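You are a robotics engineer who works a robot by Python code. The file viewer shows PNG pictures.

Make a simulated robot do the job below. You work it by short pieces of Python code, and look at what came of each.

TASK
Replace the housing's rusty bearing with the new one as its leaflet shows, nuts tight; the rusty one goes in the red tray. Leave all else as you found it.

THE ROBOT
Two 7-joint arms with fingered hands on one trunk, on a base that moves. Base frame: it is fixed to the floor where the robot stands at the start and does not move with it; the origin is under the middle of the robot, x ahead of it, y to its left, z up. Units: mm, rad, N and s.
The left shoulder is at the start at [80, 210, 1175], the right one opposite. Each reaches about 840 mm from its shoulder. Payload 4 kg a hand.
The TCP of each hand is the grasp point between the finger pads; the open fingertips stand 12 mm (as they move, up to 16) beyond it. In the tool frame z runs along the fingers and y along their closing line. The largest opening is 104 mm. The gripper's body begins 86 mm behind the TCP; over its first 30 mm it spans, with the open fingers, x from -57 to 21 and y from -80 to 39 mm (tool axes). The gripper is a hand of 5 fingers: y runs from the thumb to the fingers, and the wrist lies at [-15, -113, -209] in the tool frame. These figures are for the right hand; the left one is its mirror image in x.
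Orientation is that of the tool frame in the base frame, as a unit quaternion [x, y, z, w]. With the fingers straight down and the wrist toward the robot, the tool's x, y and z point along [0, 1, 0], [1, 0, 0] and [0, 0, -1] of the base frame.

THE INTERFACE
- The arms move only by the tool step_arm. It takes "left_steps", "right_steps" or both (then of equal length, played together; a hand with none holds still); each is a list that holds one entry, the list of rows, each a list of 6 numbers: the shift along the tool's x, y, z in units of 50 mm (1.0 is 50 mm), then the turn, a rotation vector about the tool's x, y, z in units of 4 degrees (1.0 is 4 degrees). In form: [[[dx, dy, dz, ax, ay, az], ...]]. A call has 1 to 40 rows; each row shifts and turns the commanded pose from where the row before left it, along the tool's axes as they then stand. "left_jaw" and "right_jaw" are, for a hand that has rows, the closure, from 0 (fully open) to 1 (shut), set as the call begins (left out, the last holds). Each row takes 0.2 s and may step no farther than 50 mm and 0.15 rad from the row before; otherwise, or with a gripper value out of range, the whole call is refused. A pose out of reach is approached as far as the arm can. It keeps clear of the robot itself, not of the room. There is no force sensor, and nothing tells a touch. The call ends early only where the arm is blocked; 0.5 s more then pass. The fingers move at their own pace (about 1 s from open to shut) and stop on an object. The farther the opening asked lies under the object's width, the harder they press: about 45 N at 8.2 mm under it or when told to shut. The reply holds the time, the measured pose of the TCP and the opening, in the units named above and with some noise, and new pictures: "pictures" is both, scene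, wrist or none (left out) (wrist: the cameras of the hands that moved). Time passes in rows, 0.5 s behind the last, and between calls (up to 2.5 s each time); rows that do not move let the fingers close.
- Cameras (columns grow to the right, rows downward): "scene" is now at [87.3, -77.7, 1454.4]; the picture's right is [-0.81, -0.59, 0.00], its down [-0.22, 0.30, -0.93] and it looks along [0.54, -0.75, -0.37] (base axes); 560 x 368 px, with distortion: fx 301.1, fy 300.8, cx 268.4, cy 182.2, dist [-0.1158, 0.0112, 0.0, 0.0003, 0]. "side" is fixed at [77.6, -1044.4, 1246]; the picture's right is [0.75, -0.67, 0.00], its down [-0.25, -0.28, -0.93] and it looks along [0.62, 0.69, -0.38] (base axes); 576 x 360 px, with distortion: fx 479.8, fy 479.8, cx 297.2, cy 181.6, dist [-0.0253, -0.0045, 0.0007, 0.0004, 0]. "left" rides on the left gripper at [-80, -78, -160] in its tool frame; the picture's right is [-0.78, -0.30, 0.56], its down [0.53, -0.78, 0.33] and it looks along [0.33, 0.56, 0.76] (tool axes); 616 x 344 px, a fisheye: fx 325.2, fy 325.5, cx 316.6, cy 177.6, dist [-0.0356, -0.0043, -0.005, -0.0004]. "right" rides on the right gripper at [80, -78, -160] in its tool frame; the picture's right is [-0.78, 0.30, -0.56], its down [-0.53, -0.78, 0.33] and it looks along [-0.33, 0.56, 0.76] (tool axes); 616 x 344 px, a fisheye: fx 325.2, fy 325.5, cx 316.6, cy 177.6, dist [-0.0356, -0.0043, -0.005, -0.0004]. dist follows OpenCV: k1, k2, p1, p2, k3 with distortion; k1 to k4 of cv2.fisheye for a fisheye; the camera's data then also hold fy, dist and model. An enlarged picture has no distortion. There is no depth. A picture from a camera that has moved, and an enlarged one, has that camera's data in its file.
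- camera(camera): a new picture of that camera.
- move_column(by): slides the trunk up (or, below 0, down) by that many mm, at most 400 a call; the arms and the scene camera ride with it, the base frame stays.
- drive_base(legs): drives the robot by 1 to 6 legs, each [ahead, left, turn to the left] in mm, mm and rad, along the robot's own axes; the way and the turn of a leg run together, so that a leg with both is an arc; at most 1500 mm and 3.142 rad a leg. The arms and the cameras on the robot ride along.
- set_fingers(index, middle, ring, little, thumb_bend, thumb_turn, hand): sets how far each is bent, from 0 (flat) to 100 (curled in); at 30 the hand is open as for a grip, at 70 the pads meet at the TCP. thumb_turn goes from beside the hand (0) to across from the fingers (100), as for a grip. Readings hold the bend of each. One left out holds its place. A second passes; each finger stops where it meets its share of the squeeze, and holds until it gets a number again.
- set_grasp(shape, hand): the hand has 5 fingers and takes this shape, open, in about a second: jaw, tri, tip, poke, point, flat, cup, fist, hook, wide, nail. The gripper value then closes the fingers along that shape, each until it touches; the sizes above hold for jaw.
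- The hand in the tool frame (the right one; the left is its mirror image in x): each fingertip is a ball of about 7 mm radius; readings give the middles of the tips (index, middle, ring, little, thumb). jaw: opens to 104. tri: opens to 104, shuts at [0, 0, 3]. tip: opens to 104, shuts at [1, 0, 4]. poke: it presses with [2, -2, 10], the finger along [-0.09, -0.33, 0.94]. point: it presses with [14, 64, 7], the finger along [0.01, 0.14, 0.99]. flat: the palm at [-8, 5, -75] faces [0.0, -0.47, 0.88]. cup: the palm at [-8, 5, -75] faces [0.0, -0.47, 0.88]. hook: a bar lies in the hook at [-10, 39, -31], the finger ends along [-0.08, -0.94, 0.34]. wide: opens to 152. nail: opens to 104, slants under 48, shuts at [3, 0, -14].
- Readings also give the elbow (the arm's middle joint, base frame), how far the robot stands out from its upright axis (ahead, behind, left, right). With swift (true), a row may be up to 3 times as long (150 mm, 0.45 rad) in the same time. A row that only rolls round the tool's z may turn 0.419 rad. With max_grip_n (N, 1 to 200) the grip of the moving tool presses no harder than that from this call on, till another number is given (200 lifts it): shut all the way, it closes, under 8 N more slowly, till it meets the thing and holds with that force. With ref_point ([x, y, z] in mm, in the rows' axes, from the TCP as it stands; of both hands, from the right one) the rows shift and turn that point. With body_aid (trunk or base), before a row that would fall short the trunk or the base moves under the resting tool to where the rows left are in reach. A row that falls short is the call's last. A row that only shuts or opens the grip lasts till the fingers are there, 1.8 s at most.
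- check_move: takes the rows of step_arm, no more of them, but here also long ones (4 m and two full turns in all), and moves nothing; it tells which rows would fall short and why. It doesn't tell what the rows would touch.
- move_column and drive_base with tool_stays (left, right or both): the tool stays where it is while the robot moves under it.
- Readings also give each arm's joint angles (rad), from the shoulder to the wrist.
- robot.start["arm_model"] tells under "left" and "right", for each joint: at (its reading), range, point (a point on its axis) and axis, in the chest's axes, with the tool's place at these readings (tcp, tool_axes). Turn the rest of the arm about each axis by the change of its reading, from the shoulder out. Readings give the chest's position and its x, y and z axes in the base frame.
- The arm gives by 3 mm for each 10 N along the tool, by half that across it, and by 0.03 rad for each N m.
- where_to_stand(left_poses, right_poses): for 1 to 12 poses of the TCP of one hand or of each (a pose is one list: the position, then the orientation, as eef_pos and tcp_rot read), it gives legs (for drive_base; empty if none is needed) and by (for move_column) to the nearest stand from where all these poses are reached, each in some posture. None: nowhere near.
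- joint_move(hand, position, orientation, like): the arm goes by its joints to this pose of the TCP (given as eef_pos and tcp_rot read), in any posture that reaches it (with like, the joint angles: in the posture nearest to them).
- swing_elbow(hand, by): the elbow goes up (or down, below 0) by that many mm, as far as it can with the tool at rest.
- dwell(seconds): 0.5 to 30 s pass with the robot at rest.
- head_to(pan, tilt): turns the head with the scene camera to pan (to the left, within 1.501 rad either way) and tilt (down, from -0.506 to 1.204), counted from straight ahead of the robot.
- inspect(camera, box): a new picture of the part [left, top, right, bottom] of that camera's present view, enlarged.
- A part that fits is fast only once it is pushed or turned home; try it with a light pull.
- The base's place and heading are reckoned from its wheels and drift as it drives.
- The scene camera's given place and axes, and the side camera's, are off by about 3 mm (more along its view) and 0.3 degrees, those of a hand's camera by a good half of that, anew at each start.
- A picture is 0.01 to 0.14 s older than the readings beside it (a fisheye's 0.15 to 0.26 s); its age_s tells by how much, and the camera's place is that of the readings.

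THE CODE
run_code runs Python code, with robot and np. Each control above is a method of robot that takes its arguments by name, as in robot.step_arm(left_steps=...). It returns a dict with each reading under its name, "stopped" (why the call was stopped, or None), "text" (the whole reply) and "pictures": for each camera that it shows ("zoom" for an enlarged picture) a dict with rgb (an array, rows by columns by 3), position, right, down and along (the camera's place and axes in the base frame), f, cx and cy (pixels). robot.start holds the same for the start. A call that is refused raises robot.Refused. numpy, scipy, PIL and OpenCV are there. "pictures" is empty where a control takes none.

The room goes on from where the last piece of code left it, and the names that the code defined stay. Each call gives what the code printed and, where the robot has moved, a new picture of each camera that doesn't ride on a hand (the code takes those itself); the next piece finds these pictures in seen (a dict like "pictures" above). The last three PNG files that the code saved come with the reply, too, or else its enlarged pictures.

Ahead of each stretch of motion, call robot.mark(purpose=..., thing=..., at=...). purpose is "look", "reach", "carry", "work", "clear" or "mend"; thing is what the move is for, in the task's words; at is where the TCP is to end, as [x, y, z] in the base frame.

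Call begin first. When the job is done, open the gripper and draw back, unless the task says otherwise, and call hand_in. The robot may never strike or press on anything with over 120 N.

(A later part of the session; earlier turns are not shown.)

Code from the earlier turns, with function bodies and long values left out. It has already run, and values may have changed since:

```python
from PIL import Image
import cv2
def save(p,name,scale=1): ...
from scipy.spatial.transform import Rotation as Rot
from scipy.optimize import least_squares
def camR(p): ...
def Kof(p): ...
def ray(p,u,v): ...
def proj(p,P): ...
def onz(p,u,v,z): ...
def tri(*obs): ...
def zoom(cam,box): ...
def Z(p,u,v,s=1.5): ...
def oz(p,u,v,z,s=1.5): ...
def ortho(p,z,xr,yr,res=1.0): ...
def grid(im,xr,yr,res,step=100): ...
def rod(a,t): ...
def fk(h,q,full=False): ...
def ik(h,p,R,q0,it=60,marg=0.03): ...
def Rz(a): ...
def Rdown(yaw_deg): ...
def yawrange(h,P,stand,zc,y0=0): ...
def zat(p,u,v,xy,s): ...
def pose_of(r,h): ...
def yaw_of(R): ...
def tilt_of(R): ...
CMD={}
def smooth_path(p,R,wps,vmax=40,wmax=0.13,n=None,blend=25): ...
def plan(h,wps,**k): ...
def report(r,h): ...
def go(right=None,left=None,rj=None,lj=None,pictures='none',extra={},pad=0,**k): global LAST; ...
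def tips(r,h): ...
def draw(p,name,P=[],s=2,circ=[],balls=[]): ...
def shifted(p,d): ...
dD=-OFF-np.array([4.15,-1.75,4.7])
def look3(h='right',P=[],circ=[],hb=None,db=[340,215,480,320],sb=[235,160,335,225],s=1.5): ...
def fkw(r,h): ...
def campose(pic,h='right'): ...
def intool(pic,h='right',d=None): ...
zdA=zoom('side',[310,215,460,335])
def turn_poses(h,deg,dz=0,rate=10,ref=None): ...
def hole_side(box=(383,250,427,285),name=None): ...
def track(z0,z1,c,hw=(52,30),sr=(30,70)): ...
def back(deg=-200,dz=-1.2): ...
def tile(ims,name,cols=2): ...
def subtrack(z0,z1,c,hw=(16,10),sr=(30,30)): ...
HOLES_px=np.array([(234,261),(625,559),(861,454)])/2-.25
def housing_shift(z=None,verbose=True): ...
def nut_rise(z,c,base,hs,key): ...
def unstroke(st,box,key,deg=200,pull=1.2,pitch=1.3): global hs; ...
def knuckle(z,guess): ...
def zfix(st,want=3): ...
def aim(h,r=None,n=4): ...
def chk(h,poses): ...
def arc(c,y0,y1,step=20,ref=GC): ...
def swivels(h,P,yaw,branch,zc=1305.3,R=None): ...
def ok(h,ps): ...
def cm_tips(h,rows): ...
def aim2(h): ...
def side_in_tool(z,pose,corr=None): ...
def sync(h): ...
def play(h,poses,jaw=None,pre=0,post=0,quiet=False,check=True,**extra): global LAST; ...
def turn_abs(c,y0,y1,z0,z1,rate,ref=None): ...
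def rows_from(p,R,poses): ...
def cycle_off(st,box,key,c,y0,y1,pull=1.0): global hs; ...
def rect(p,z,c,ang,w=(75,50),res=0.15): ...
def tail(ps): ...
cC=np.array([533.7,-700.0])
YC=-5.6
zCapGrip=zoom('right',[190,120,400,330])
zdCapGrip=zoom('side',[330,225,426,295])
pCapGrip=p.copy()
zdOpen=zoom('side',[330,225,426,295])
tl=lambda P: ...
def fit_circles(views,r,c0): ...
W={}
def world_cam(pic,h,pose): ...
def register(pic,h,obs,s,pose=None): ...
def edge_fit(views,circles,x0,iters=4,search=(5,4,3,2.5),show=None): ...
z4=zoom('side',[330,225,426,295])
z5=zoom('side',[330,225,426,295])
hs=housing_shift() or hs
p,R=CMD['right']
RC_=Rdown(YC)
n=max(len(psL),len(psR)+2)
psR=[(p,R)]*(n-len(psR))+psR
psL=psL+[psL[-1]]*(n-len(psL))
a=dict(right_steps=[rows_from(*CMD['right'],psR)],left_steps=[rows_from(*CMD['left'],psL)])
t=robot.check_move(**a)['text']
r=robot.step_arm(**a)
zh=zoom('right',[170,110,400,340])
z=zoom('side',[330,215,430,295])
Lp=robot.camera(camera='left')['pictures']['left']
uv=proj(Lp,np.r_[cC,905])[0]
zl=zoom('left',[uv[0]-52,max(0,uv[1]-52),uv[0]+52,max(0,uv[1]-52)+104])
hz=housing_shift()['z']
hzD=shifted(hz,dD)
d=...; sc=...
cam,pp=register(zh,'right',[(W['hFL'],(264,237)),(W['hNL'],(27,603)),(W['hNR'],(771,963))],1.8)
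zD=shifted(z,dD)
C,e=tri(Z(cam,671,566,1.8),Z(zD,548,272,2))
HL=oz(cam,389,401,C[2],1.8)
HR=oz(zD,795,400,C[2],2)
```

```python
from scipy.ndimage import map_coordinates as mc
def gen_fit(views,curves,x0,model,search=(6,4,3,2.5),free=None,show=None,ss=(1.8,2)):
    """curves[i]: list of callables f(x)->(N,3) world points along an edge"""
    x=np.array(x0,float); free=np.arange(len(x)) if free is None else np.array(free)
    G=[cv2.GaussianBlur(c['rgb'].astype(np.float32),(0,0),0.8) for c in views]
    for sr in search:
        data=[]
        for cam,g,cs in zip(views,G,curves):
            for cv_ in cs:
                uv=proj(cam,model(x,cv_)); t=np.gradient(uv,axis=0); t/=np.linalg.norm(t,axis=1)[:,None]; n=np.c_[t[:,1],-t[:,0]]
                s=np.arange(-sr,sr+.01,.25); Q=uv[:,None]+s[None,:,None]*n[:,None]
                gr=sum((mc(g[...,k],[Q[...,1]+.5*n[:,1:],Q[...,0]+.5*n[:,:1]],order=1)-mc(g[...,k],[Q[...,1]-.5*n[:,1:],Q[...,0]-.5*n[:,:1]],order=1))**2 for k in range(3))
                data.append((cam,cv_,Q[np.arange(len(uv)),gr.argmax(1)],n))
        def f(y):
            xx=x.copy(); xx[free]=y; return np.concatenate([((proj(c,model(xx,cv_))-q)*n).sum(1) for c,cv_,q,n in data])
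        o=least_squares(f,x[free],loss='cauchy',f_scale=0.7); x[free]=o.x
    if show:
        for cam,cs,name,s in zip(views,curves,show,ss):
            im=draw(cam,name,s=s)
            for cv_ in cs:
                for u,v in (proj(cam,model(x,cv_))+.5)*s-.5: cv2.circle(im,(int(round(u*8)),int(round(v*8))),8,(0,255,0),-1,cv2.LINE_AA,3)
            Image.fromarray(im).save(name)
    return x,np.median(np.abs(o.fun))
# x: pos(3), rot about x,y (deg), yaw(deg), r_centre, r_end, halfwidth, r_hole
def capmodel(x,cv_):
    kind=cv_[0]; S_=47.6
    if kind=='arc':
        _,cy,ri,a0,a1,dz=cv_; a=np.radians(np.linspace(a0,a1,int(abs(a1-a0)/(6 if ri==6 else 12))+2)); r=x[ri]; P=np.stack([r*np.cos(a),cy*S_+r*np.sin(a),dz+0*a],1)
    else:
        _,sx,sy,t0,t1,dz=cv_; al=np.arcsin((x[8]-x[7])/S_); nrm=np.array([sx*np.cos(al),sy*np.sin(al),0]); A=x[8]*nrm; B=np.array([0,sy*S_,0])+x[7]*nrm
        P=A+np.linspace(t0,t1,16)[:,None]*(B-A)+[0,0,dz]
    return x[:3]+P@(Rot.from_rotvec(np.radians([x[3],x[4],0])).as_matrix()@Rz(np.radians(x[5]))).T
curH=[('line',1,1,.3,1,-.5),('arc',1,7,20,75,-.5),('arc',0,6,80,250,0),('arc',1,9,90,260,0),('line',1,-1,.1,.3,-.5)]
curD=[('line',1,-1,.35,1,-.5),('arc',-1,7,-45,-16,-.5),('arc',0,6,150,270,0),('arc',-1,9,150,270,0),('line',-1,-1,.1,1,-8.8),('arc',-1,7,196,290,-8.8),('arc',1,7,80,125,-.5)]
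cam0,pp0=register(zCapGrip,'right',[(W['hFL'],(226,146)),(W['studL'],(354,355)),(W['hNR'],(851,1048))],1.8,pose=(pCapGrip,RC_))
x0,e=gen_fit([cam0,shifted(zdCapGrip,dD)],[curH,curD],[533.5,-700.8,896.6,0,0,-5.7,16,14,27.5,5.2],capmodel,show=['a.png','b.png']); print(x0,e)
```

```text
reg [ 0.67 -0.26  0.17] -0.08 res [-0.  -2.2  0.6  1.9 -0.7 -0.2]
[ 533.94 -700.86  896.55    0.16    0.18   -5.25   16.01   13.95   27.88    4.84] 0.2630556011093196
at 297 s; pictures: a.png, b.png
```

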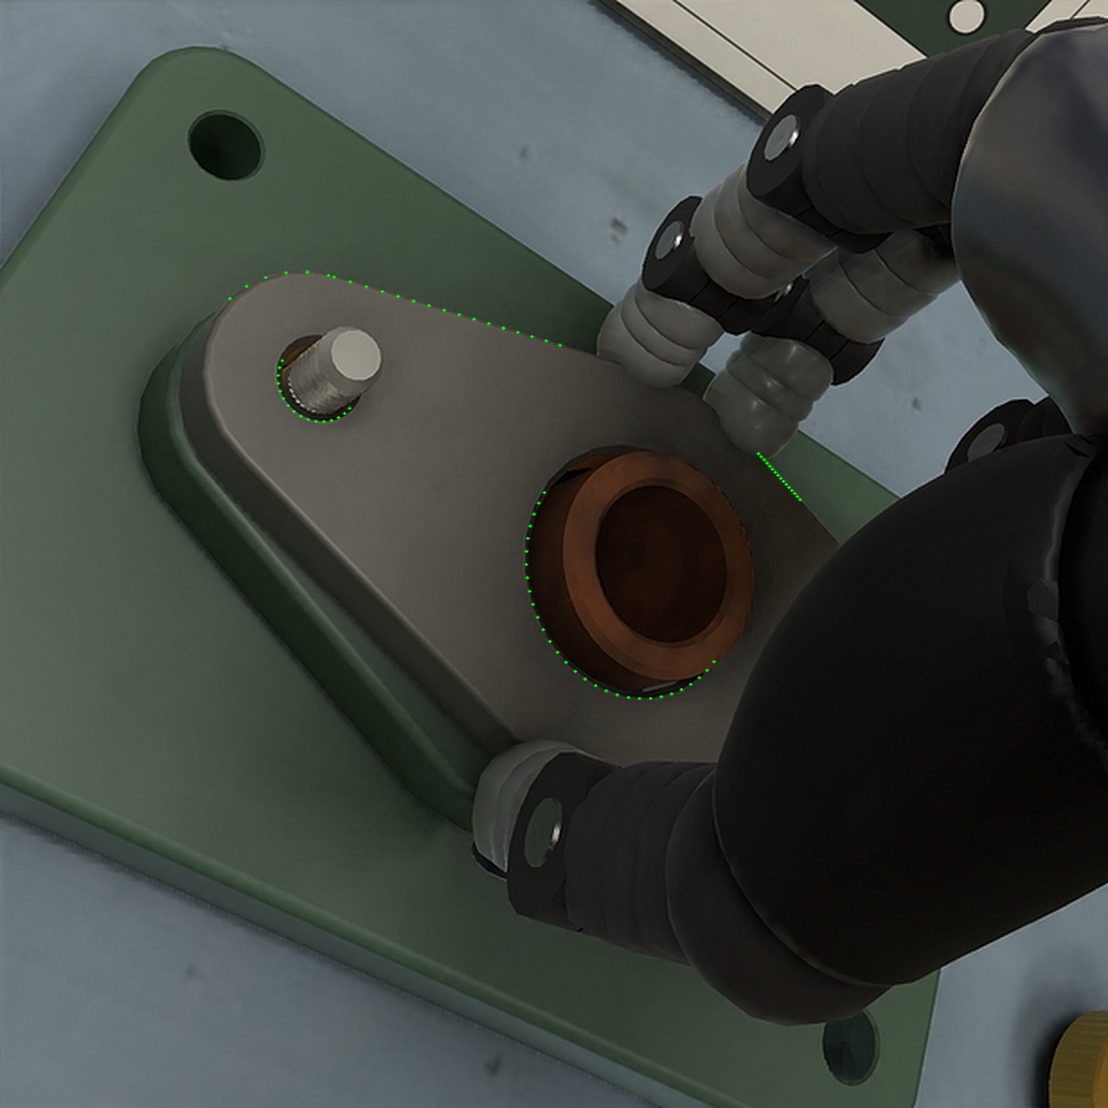

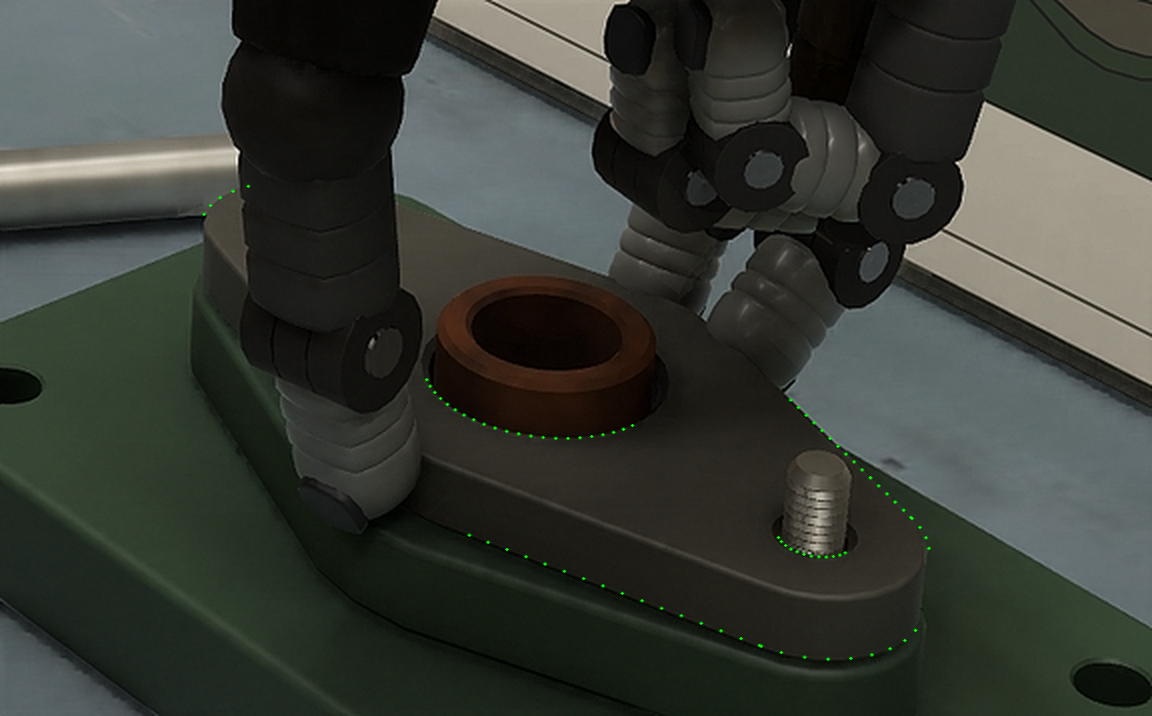

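```python
xi=x0.copy(); xi[:3]=[533.4,-701.6,921.9]; xi[5]=-3.5
curD2=curD[:-1]+[('arc',1,7,75,120,-.5)]
x1,e=gen_fit([cam,zD],[curH,curD2],xi,capmodel,search=(8,6,4,3,2.5),free=range(6),show=['a.png','b.png']); print(x1,e,'\n diff',(x1-x0)[:6])
```

```text
[ 532.72 -702.2   921.98   -1.42    1.38   -4.41   16.01   13.95   27.88    4.84] 0.7596030106637508 
 diff [-1.21 -1.34 25.43 -1.58  1.21  0.84]
at 297 s; pictures: a.png, b.png
```

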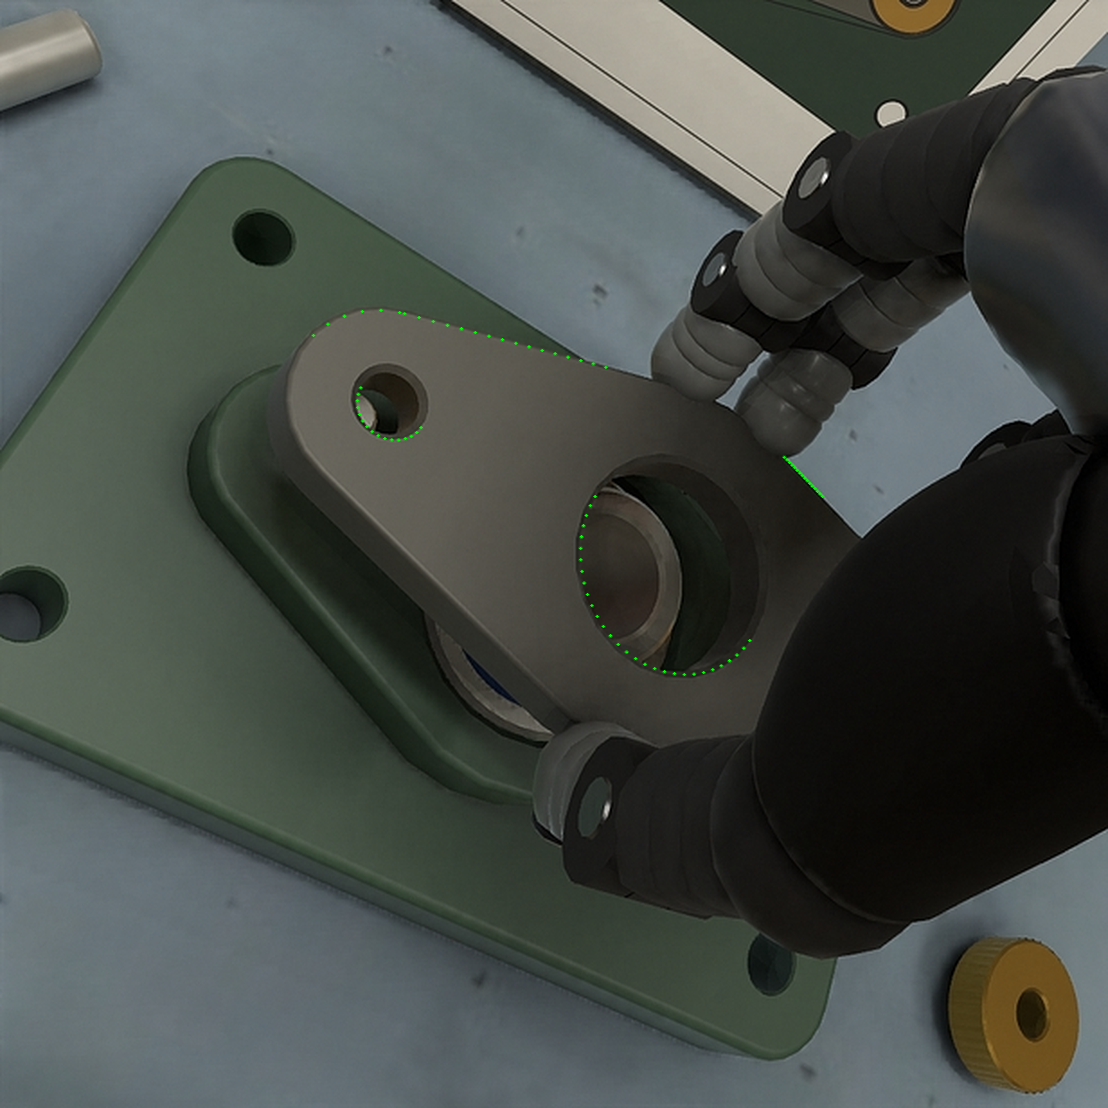

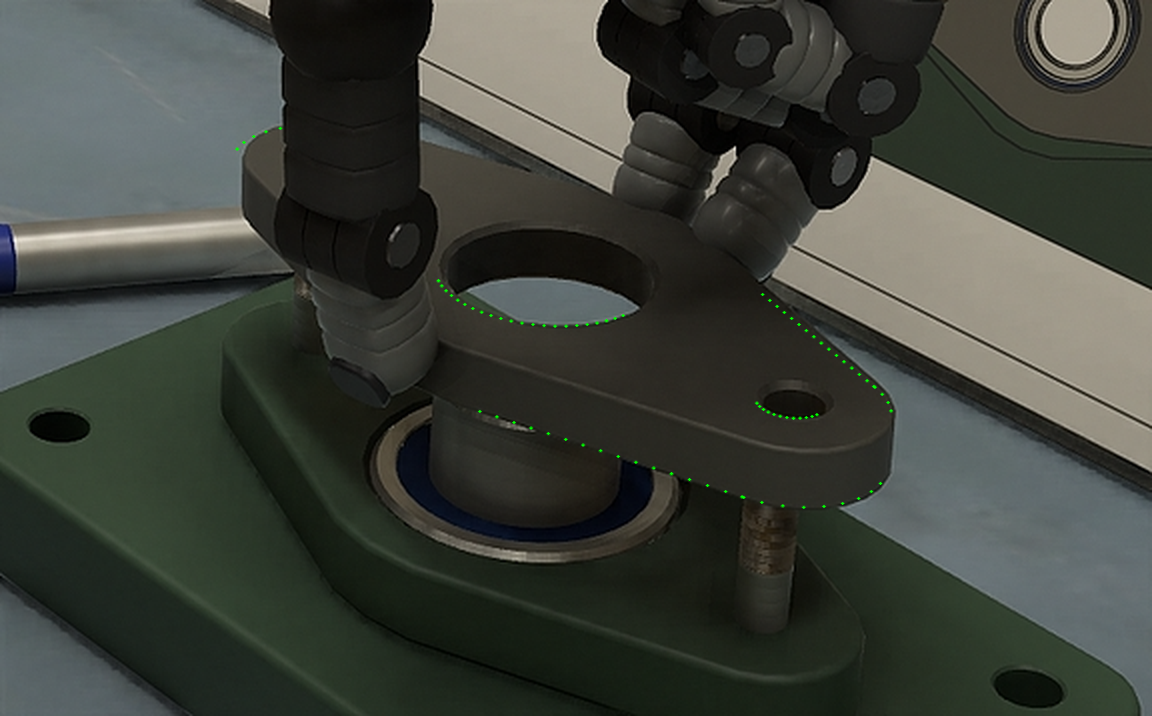

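```python
HC=(W['hFL']+W['hNL']+W['hNR']+W['hFR2'])/4; hv=(W['hFL']+W['hNL']-W['hNR']-W['hFR2'])/2; HA=np.arctan2(-hv[0],hv[1]); print(HC,np.degrees(HA),np.linalg.norm(hv),np.linalg.norm(W['hFL']-W['hNL']),(W['studL']+W['studR'])/2)
# x: housing shift(3), yaw(deg), hole r, half len, half wid, hole dx, hole dy
def platemodel(x,cv_):
    if cv_[0]=='hole':
        _,sx,sy,a0,a1=cv_; a=np.radians(np.arange(a0,a1,12.)); P=np.stack([sx*x[7]+x[4]*np.cos(a),sy*x[8]+x[4]*np.sin(a),0*a],1)
    elif cv_[0]=='far': P=np.stack([np.full(14,x[6]),np.linspace(cv_[1],cv_[2],14),np.full(14,-.6)],1)
    elif cv_[0]=='left': P=np.stack([np.linspace(cv_[1],cv_[2],14),np.full(14,x[5]),np.full(14,-.6)],1)
    elif cv_[0]=='right': P=np.stack([np.linspace(cv_[1],cv_[2],14),np.full(14,-x[5]),np.full(14,-.6)],1)
    return HC+x[:3]+P@Rz(HA+np.radians(x[3])).T
zw=zoom('right',[150,110,400,344]); camw=world_cam(zw,'right',pp)
cur=[('hole',1,1,0,360),('hole',-1,1,0,360),('hole',-1,-1,120,300),('far',30,70),('left',-20,38)]
xp,e=gen_fit([camw,hzD],[cur,[('hole',1,-1,0,360),('hole',-1,1,0,360),('hole',-1,-1,0,360),('far',-70,-45),('left',-38,20)]],[0,0,0,0,4.9,83.5,48.5,34.8,69.5],platemodel,free=range(4,9),show=['a.png','b.png']); print(xp,e)
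xq,e=gen_fit([camw],[cur],xp,platemodel,free=range(4)); print(xq,e)
xq2,e=gen_fit([hzD],[[('hole',1,-1,0,360),('hole',-1,1,0,360),('hole',-1,-1,0,360),('far',-70,-45),('left',-38,20)]],xp,platemodel,free=[0,1,3]); print(xq2,e)
```

```text
[ 533.49 -700.74  872.8 ] -5.77616179166196 138.9684001916944 69.72634708967615 [ 533.27 -701.07  907.5 ]
[ 0.    0.    0.    0.    5.17 84.39 49.14 34.74 69.67] 0.25448921444421163
[-0.16  0.03  0.15  0.05  5.17 84.39 49.14 34.74 69.67] 0.2617120601927182
[-0.1  -0.18  0.   -0.01  5.17 84.39 49.14 34.74 69.67] 0.4757377091128474
at 297 s; pictures: a.png, b.png
```

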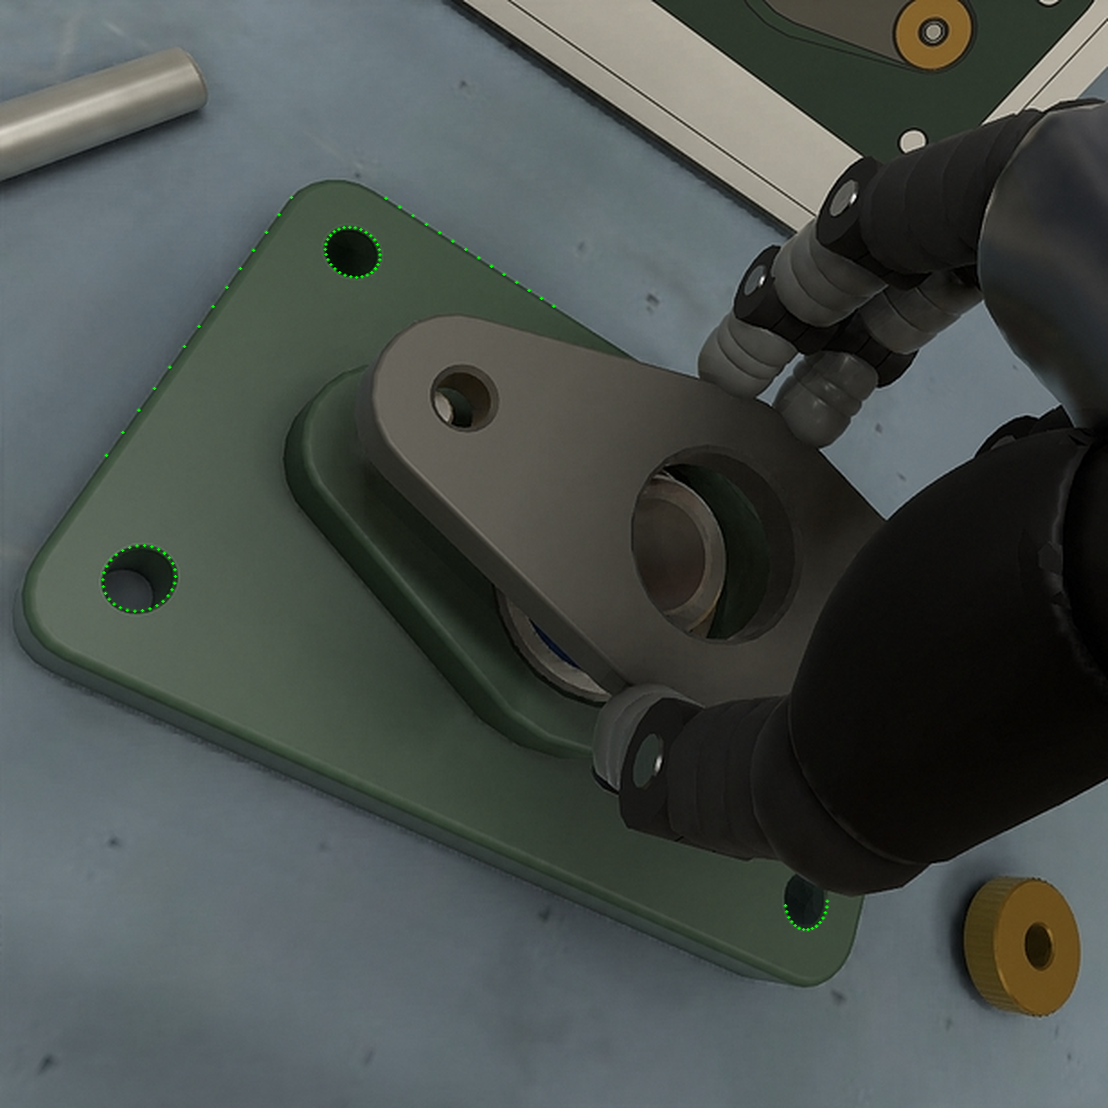

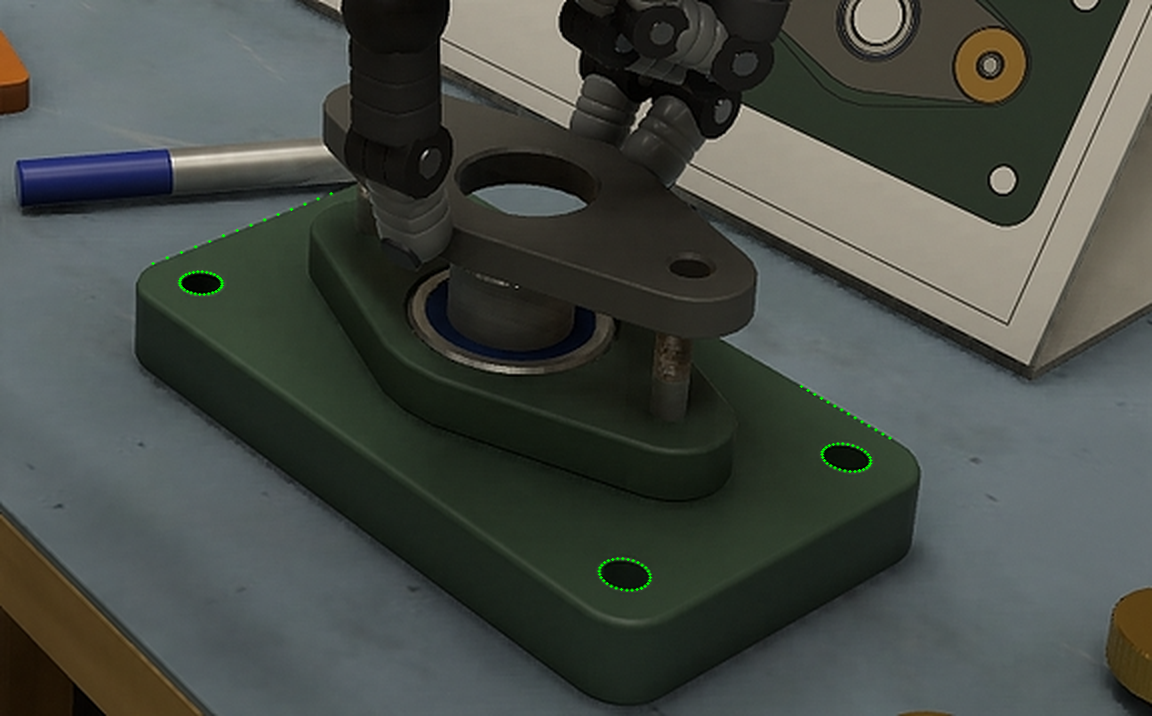

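```python
rng=np.random.default_rng(1); best=[]
for k in range(8):
    xi=x1.copy(); xi[:3]+=rng.normal(0,.7,3)+[.6,0,-.2]; xi[3:6]+=rng.normal(0,.8,3)
    xx,e=gen_fit([cam,zD],[curH,curD2],xi,capmodel,search=(7,5,4,3,2.5,2.5),free=range(6)); best.append((e,xx)); print(round(e,2),xx[:6])
xx=min(best,key=lambda t:t[0])[1]
x1,e=gen_fit([cam,zD],[curH,curD2],xx,capmodel,search=(2.5,),free=range(6),show=['a.png','b.png']); print((x1-x0)[:6],e)
print('hand only',gen_fit([cam],[curH],x1,capmodel,free=range(6)))
print('side only',gen_fit([zD],[curD2],x1,capmodel,free=range(6)))
```

```text
0.83 [ 532.77 -702.26  922.     -1.34    1.52   -4.37]
0.73 [ 532.32 -702.11  922.2    -1.79    0.62   -4.87]
0.8 [ 532.71 -702.22  922.02   -1.44    1.37   -4.48]
0.82 [ 532.77 -702.23  922.     -1.31    1.54   -4.35]
0.66 [ 532.63 -702.22  922.05   -1.46    1.26   -4.52]
0.72 [ 532.38 -702.14  922.16   -1.73    0.75   -4.79]
0.74 [ 532.31 -702.12  922.19   -1.78    0.62   -4.88]
0.76 [ 532.34 -702.11  922.18   -1.76    0.65   -4.85]
[-1.28 -1.37 25.49 -1.59  1.18  0.75] 0.7657760004248289
hand only (array([ 532.28, -702.27,  921.6 ,   -2.56,   -0.34,   -5.59,   16.01,   13.95,   27.88,    4.84]), np.float64(0.2492944264628008))
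side only (array([ 532.93, -703.47,  922.96,   -1.38,   -0.38,   -5.52,   16.01,   13.95,   27.88,    4.84]), np.float64(0.36254058860001936))
at 297 s; pictures: a.png, b.png
```

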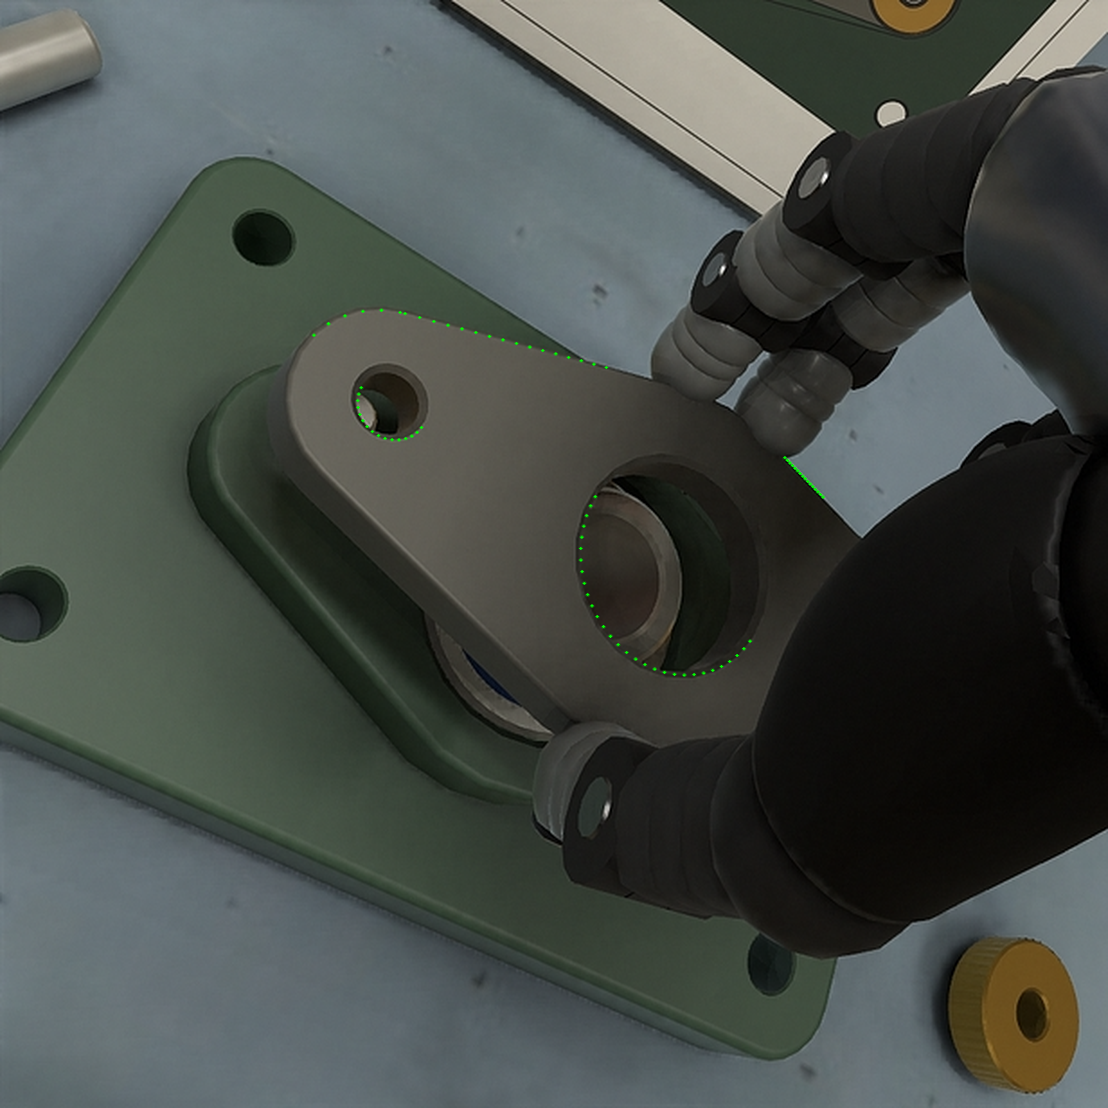

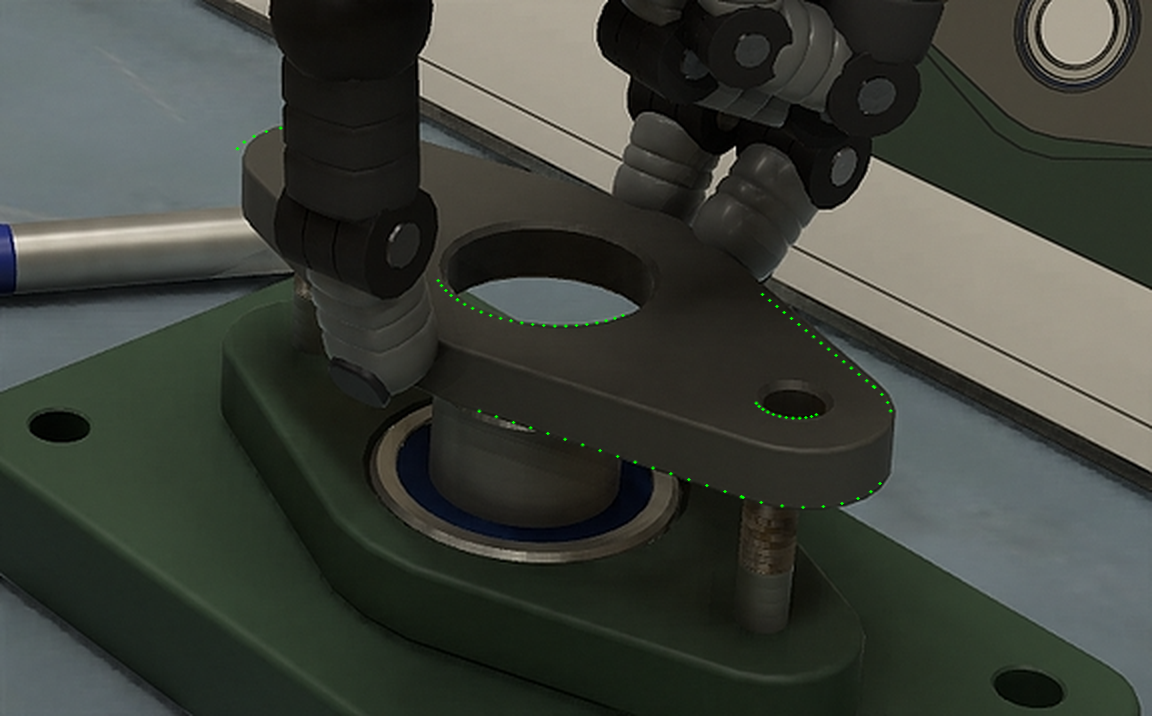

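```python
p,R=CMD['right']; R2=Rot.from_rotvec(np.radians([1.8,0.2,-0.1])).as_matrix()@R
r=play('right',[(p+[0.5,1.4,-1.5],R2),(p+[0.5,1.4,-4],R2)],post=1)
def cap_pose(xi,show=True):
    zw=zoom('right',[150,110,400,344]); z=shifted(zoom('side',[330,215,430,295]),dD)
    camw=world_cam(zw,'right',CMD['right'])
    xq,e=gen_fit([camw],[cur],np.r_[0,0,0,0,xp[4:]],platemodel,free=range(4),search=(9,6,4,3,2.5)); 
    p,R=CMD['right']; Rq=Rz(-np.radians(xq[3])); pose=(HC+Rq@(p-HC-xq[:3]),Rq@R); print('plate',xq[:4],round(e,2))
    camw=world_cam(zw,'right',pose)
    a,e1=gen_fit([camw],[curH],xi,capmodel,free=range(6),search=(8,6,4,3,2.5)); b,e2=gen_fit([z],[curD2],xi,capmodel,free=range(6),search=(8,6,4,3,2.5))
    c,e=gen_fit([camw,z],[curH,curD2],(a+b)/2,capmodel,free=range(6),search=(6,4,3,2.5),show=['a.png','b.png'] if show else None)
    print('hand',a[:6],round(e1,2),'\nside',b[:6],round(e2,2),'\nboth',c[:6],round(e,2)); return c
xi=x1.copy(); xi[:6]=[533.4,-701,918,0,0,-5.6]; x2=cap_pose(xi)
```

```text
right pos [ 534.9 -699.3  920.5] yaw -5.6 tilt [-0.16  1.71] | err [ 0.95 -0.65 -0.5 ] [-0.08 -0.08  0.11] w 48.5 elb [304.8, -944.1, 1282.6] t 298.0 
plate [-1.52  2.17 -2.33  0.18] 0.25
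hand [ 534.52 -701.78  919.21   -1.83    0.21   -6.29] 0.26 
side [ 533.51 -701.19  919.34    0.44   -0.31   -5.43] 0.29 
both [ 533.85 -701.38  919.38    0.52   -0.44   -5.81] 0.74
at 298 s; pictures: scene, side, a.png, b.png
```

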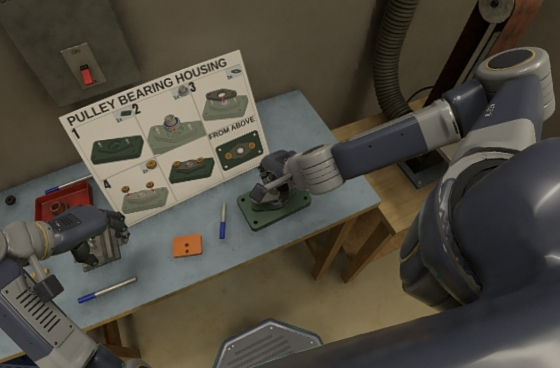

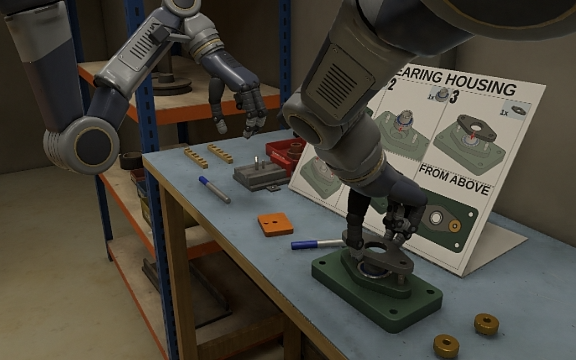

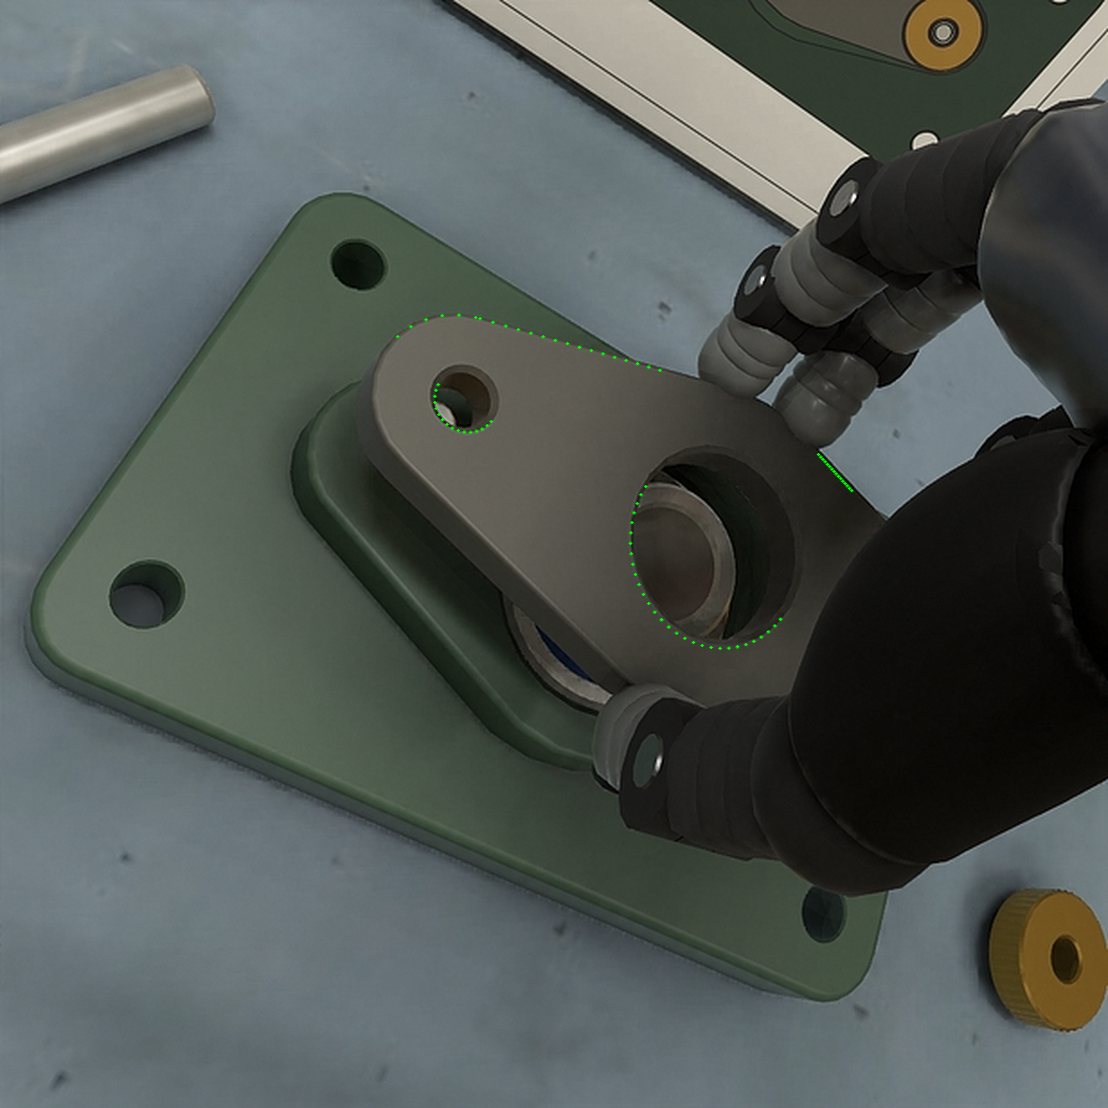

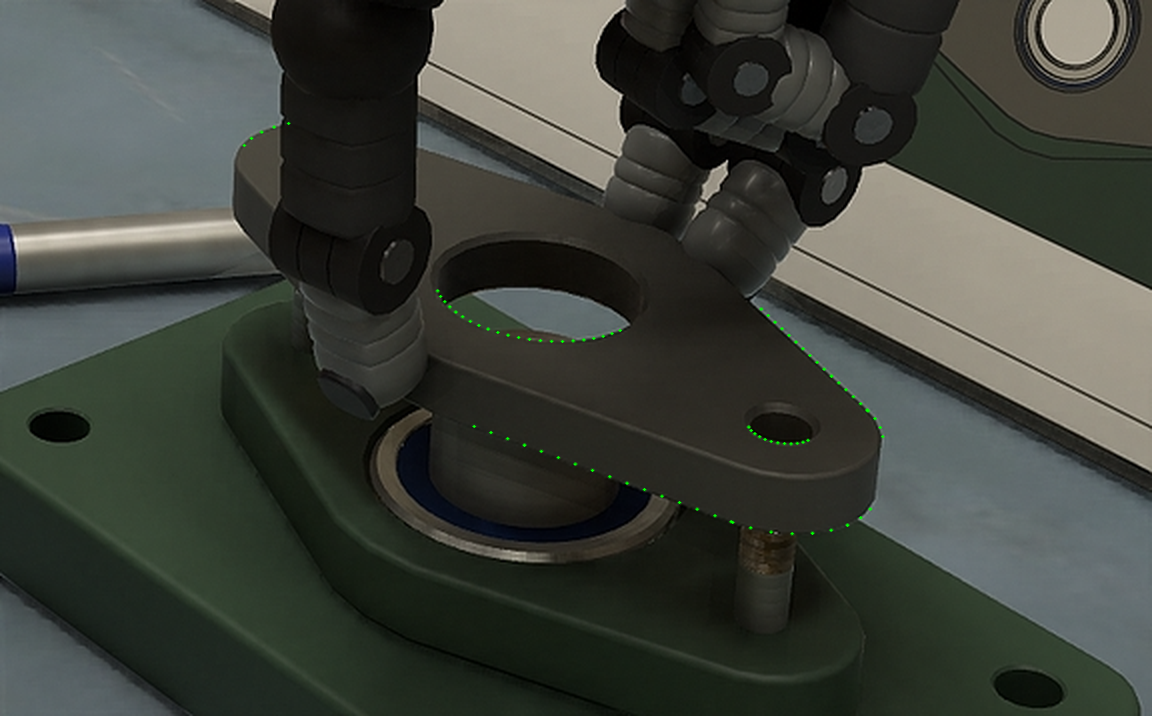

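```python
robot.mark(purpose='work',thing='the cap',at=[534,-699,898])
p,R=CMD['right']
r=play('right',[(p+[-0.2,0.1,-dz],R) for dz in (2,4,6,7.5,9)],post=0)
xi=x2.copy(); xi[2]-=8.5; xi[3:5]=0; x3=cap_pose(xi)
```

```text
right pos [ 534. -700.  913.] yaw -5.8 tilt [-0.15  1.87] | err [ 0.25 -1.45  1.  ] [ 0.08 -0.09 -0.14] w 48.5 elb [302.6, -943.2, 1269.7] t 299.7 
plate [-1.09  1.88 -0.91  0.26] 0.26
hand [ 532.85 -699.89  916.6   -10.7     7.61  -10.39] 0.73 
side [ 530.65 -703.38  912.39    0.73    0.33   -5.84] 0.31 
both [ 533.34 -701.19  914.9    -2.94    5.64   -5.52] 1.17
at 300 s; pictures: scene, side, a.png, b.png
```

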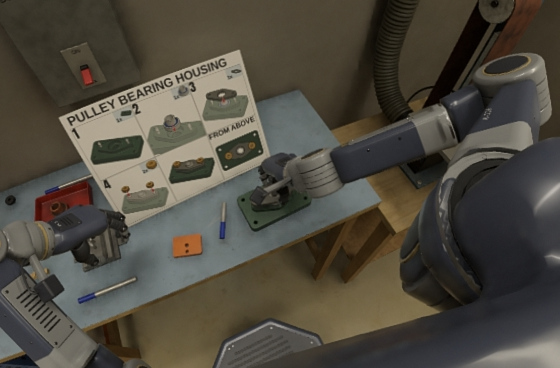

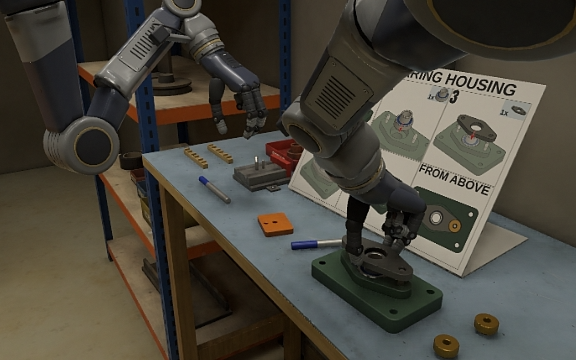

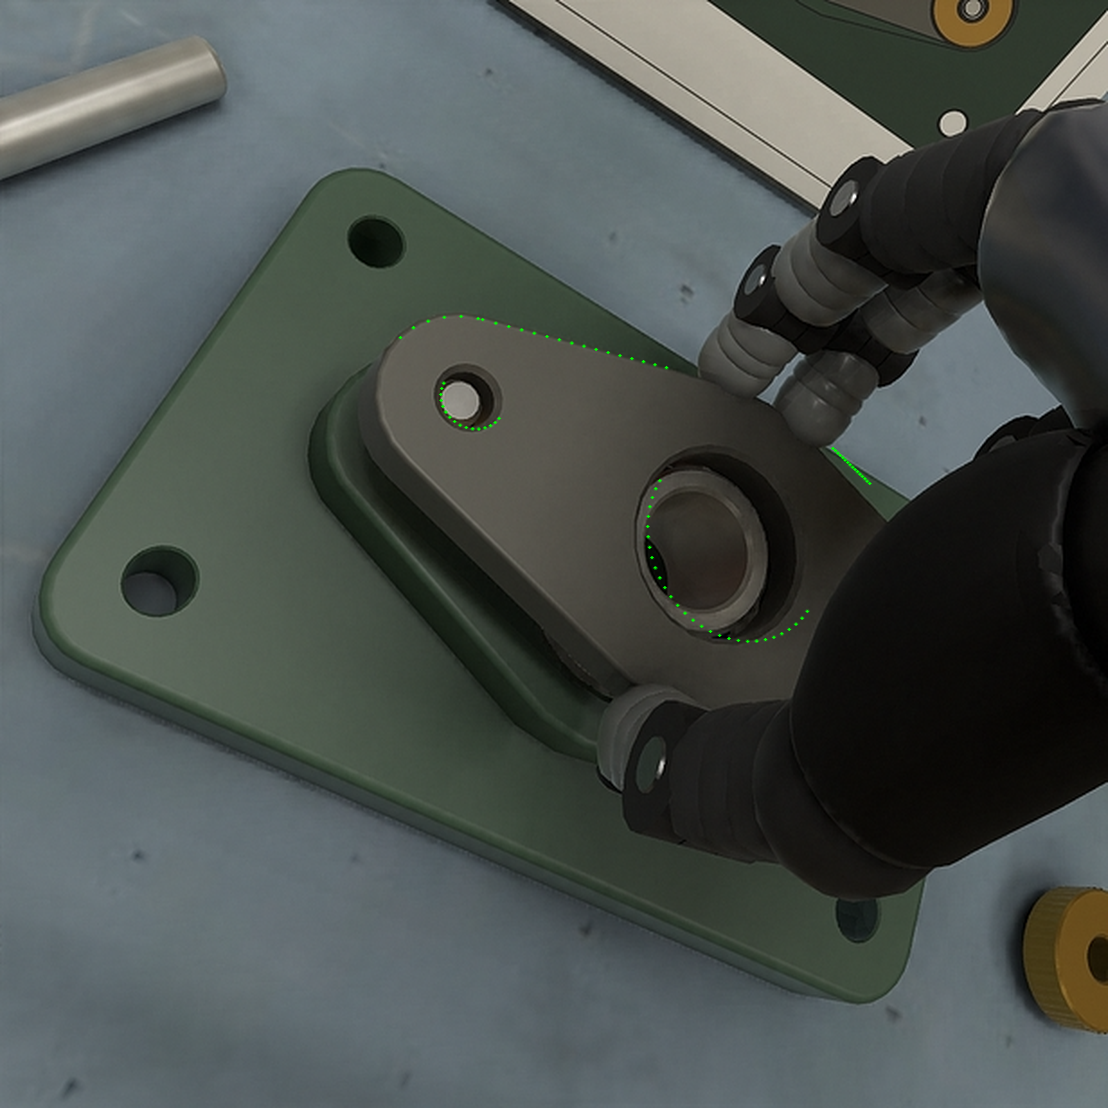

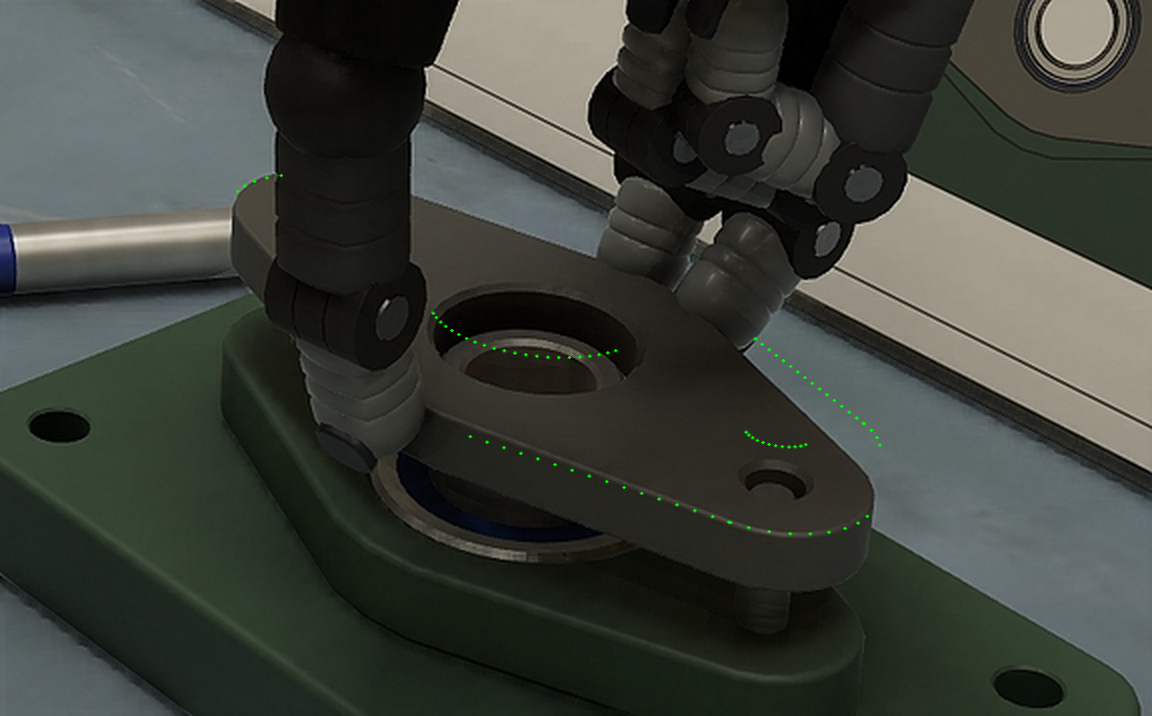

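```python
p,R=CMD['right']; R2=Rot.from_rotvec(np.radians([-0.6,0,0])).as_matrix()@R
r=play('right',[(p+[0,0,-dz],R2) for dz in (3,6.5,10,12.5,14.8)])
z=zoom('side',[330,225,426,295]); save(z,'b.png',2); save(zoom('right',[190,120,400,330]),'a.png',1.6); hs=housing_shift() or hs
```

```text
right pos [ 533.5 -698.8  897.4] yaw -5.8 tilt [-0.26  1.31] | err [-0.25 -0.25  0.2 ] [ 0.12  0.02 -0.14] w 48.6 elb [309.7, -940.1, 1260.2] t 301.1 
housing turn 3.84 shift at R [-5.15 -0.35] L [-11.41   0.49] n 3
at 301 s; pictures: scene, side, b.png, a.png
```

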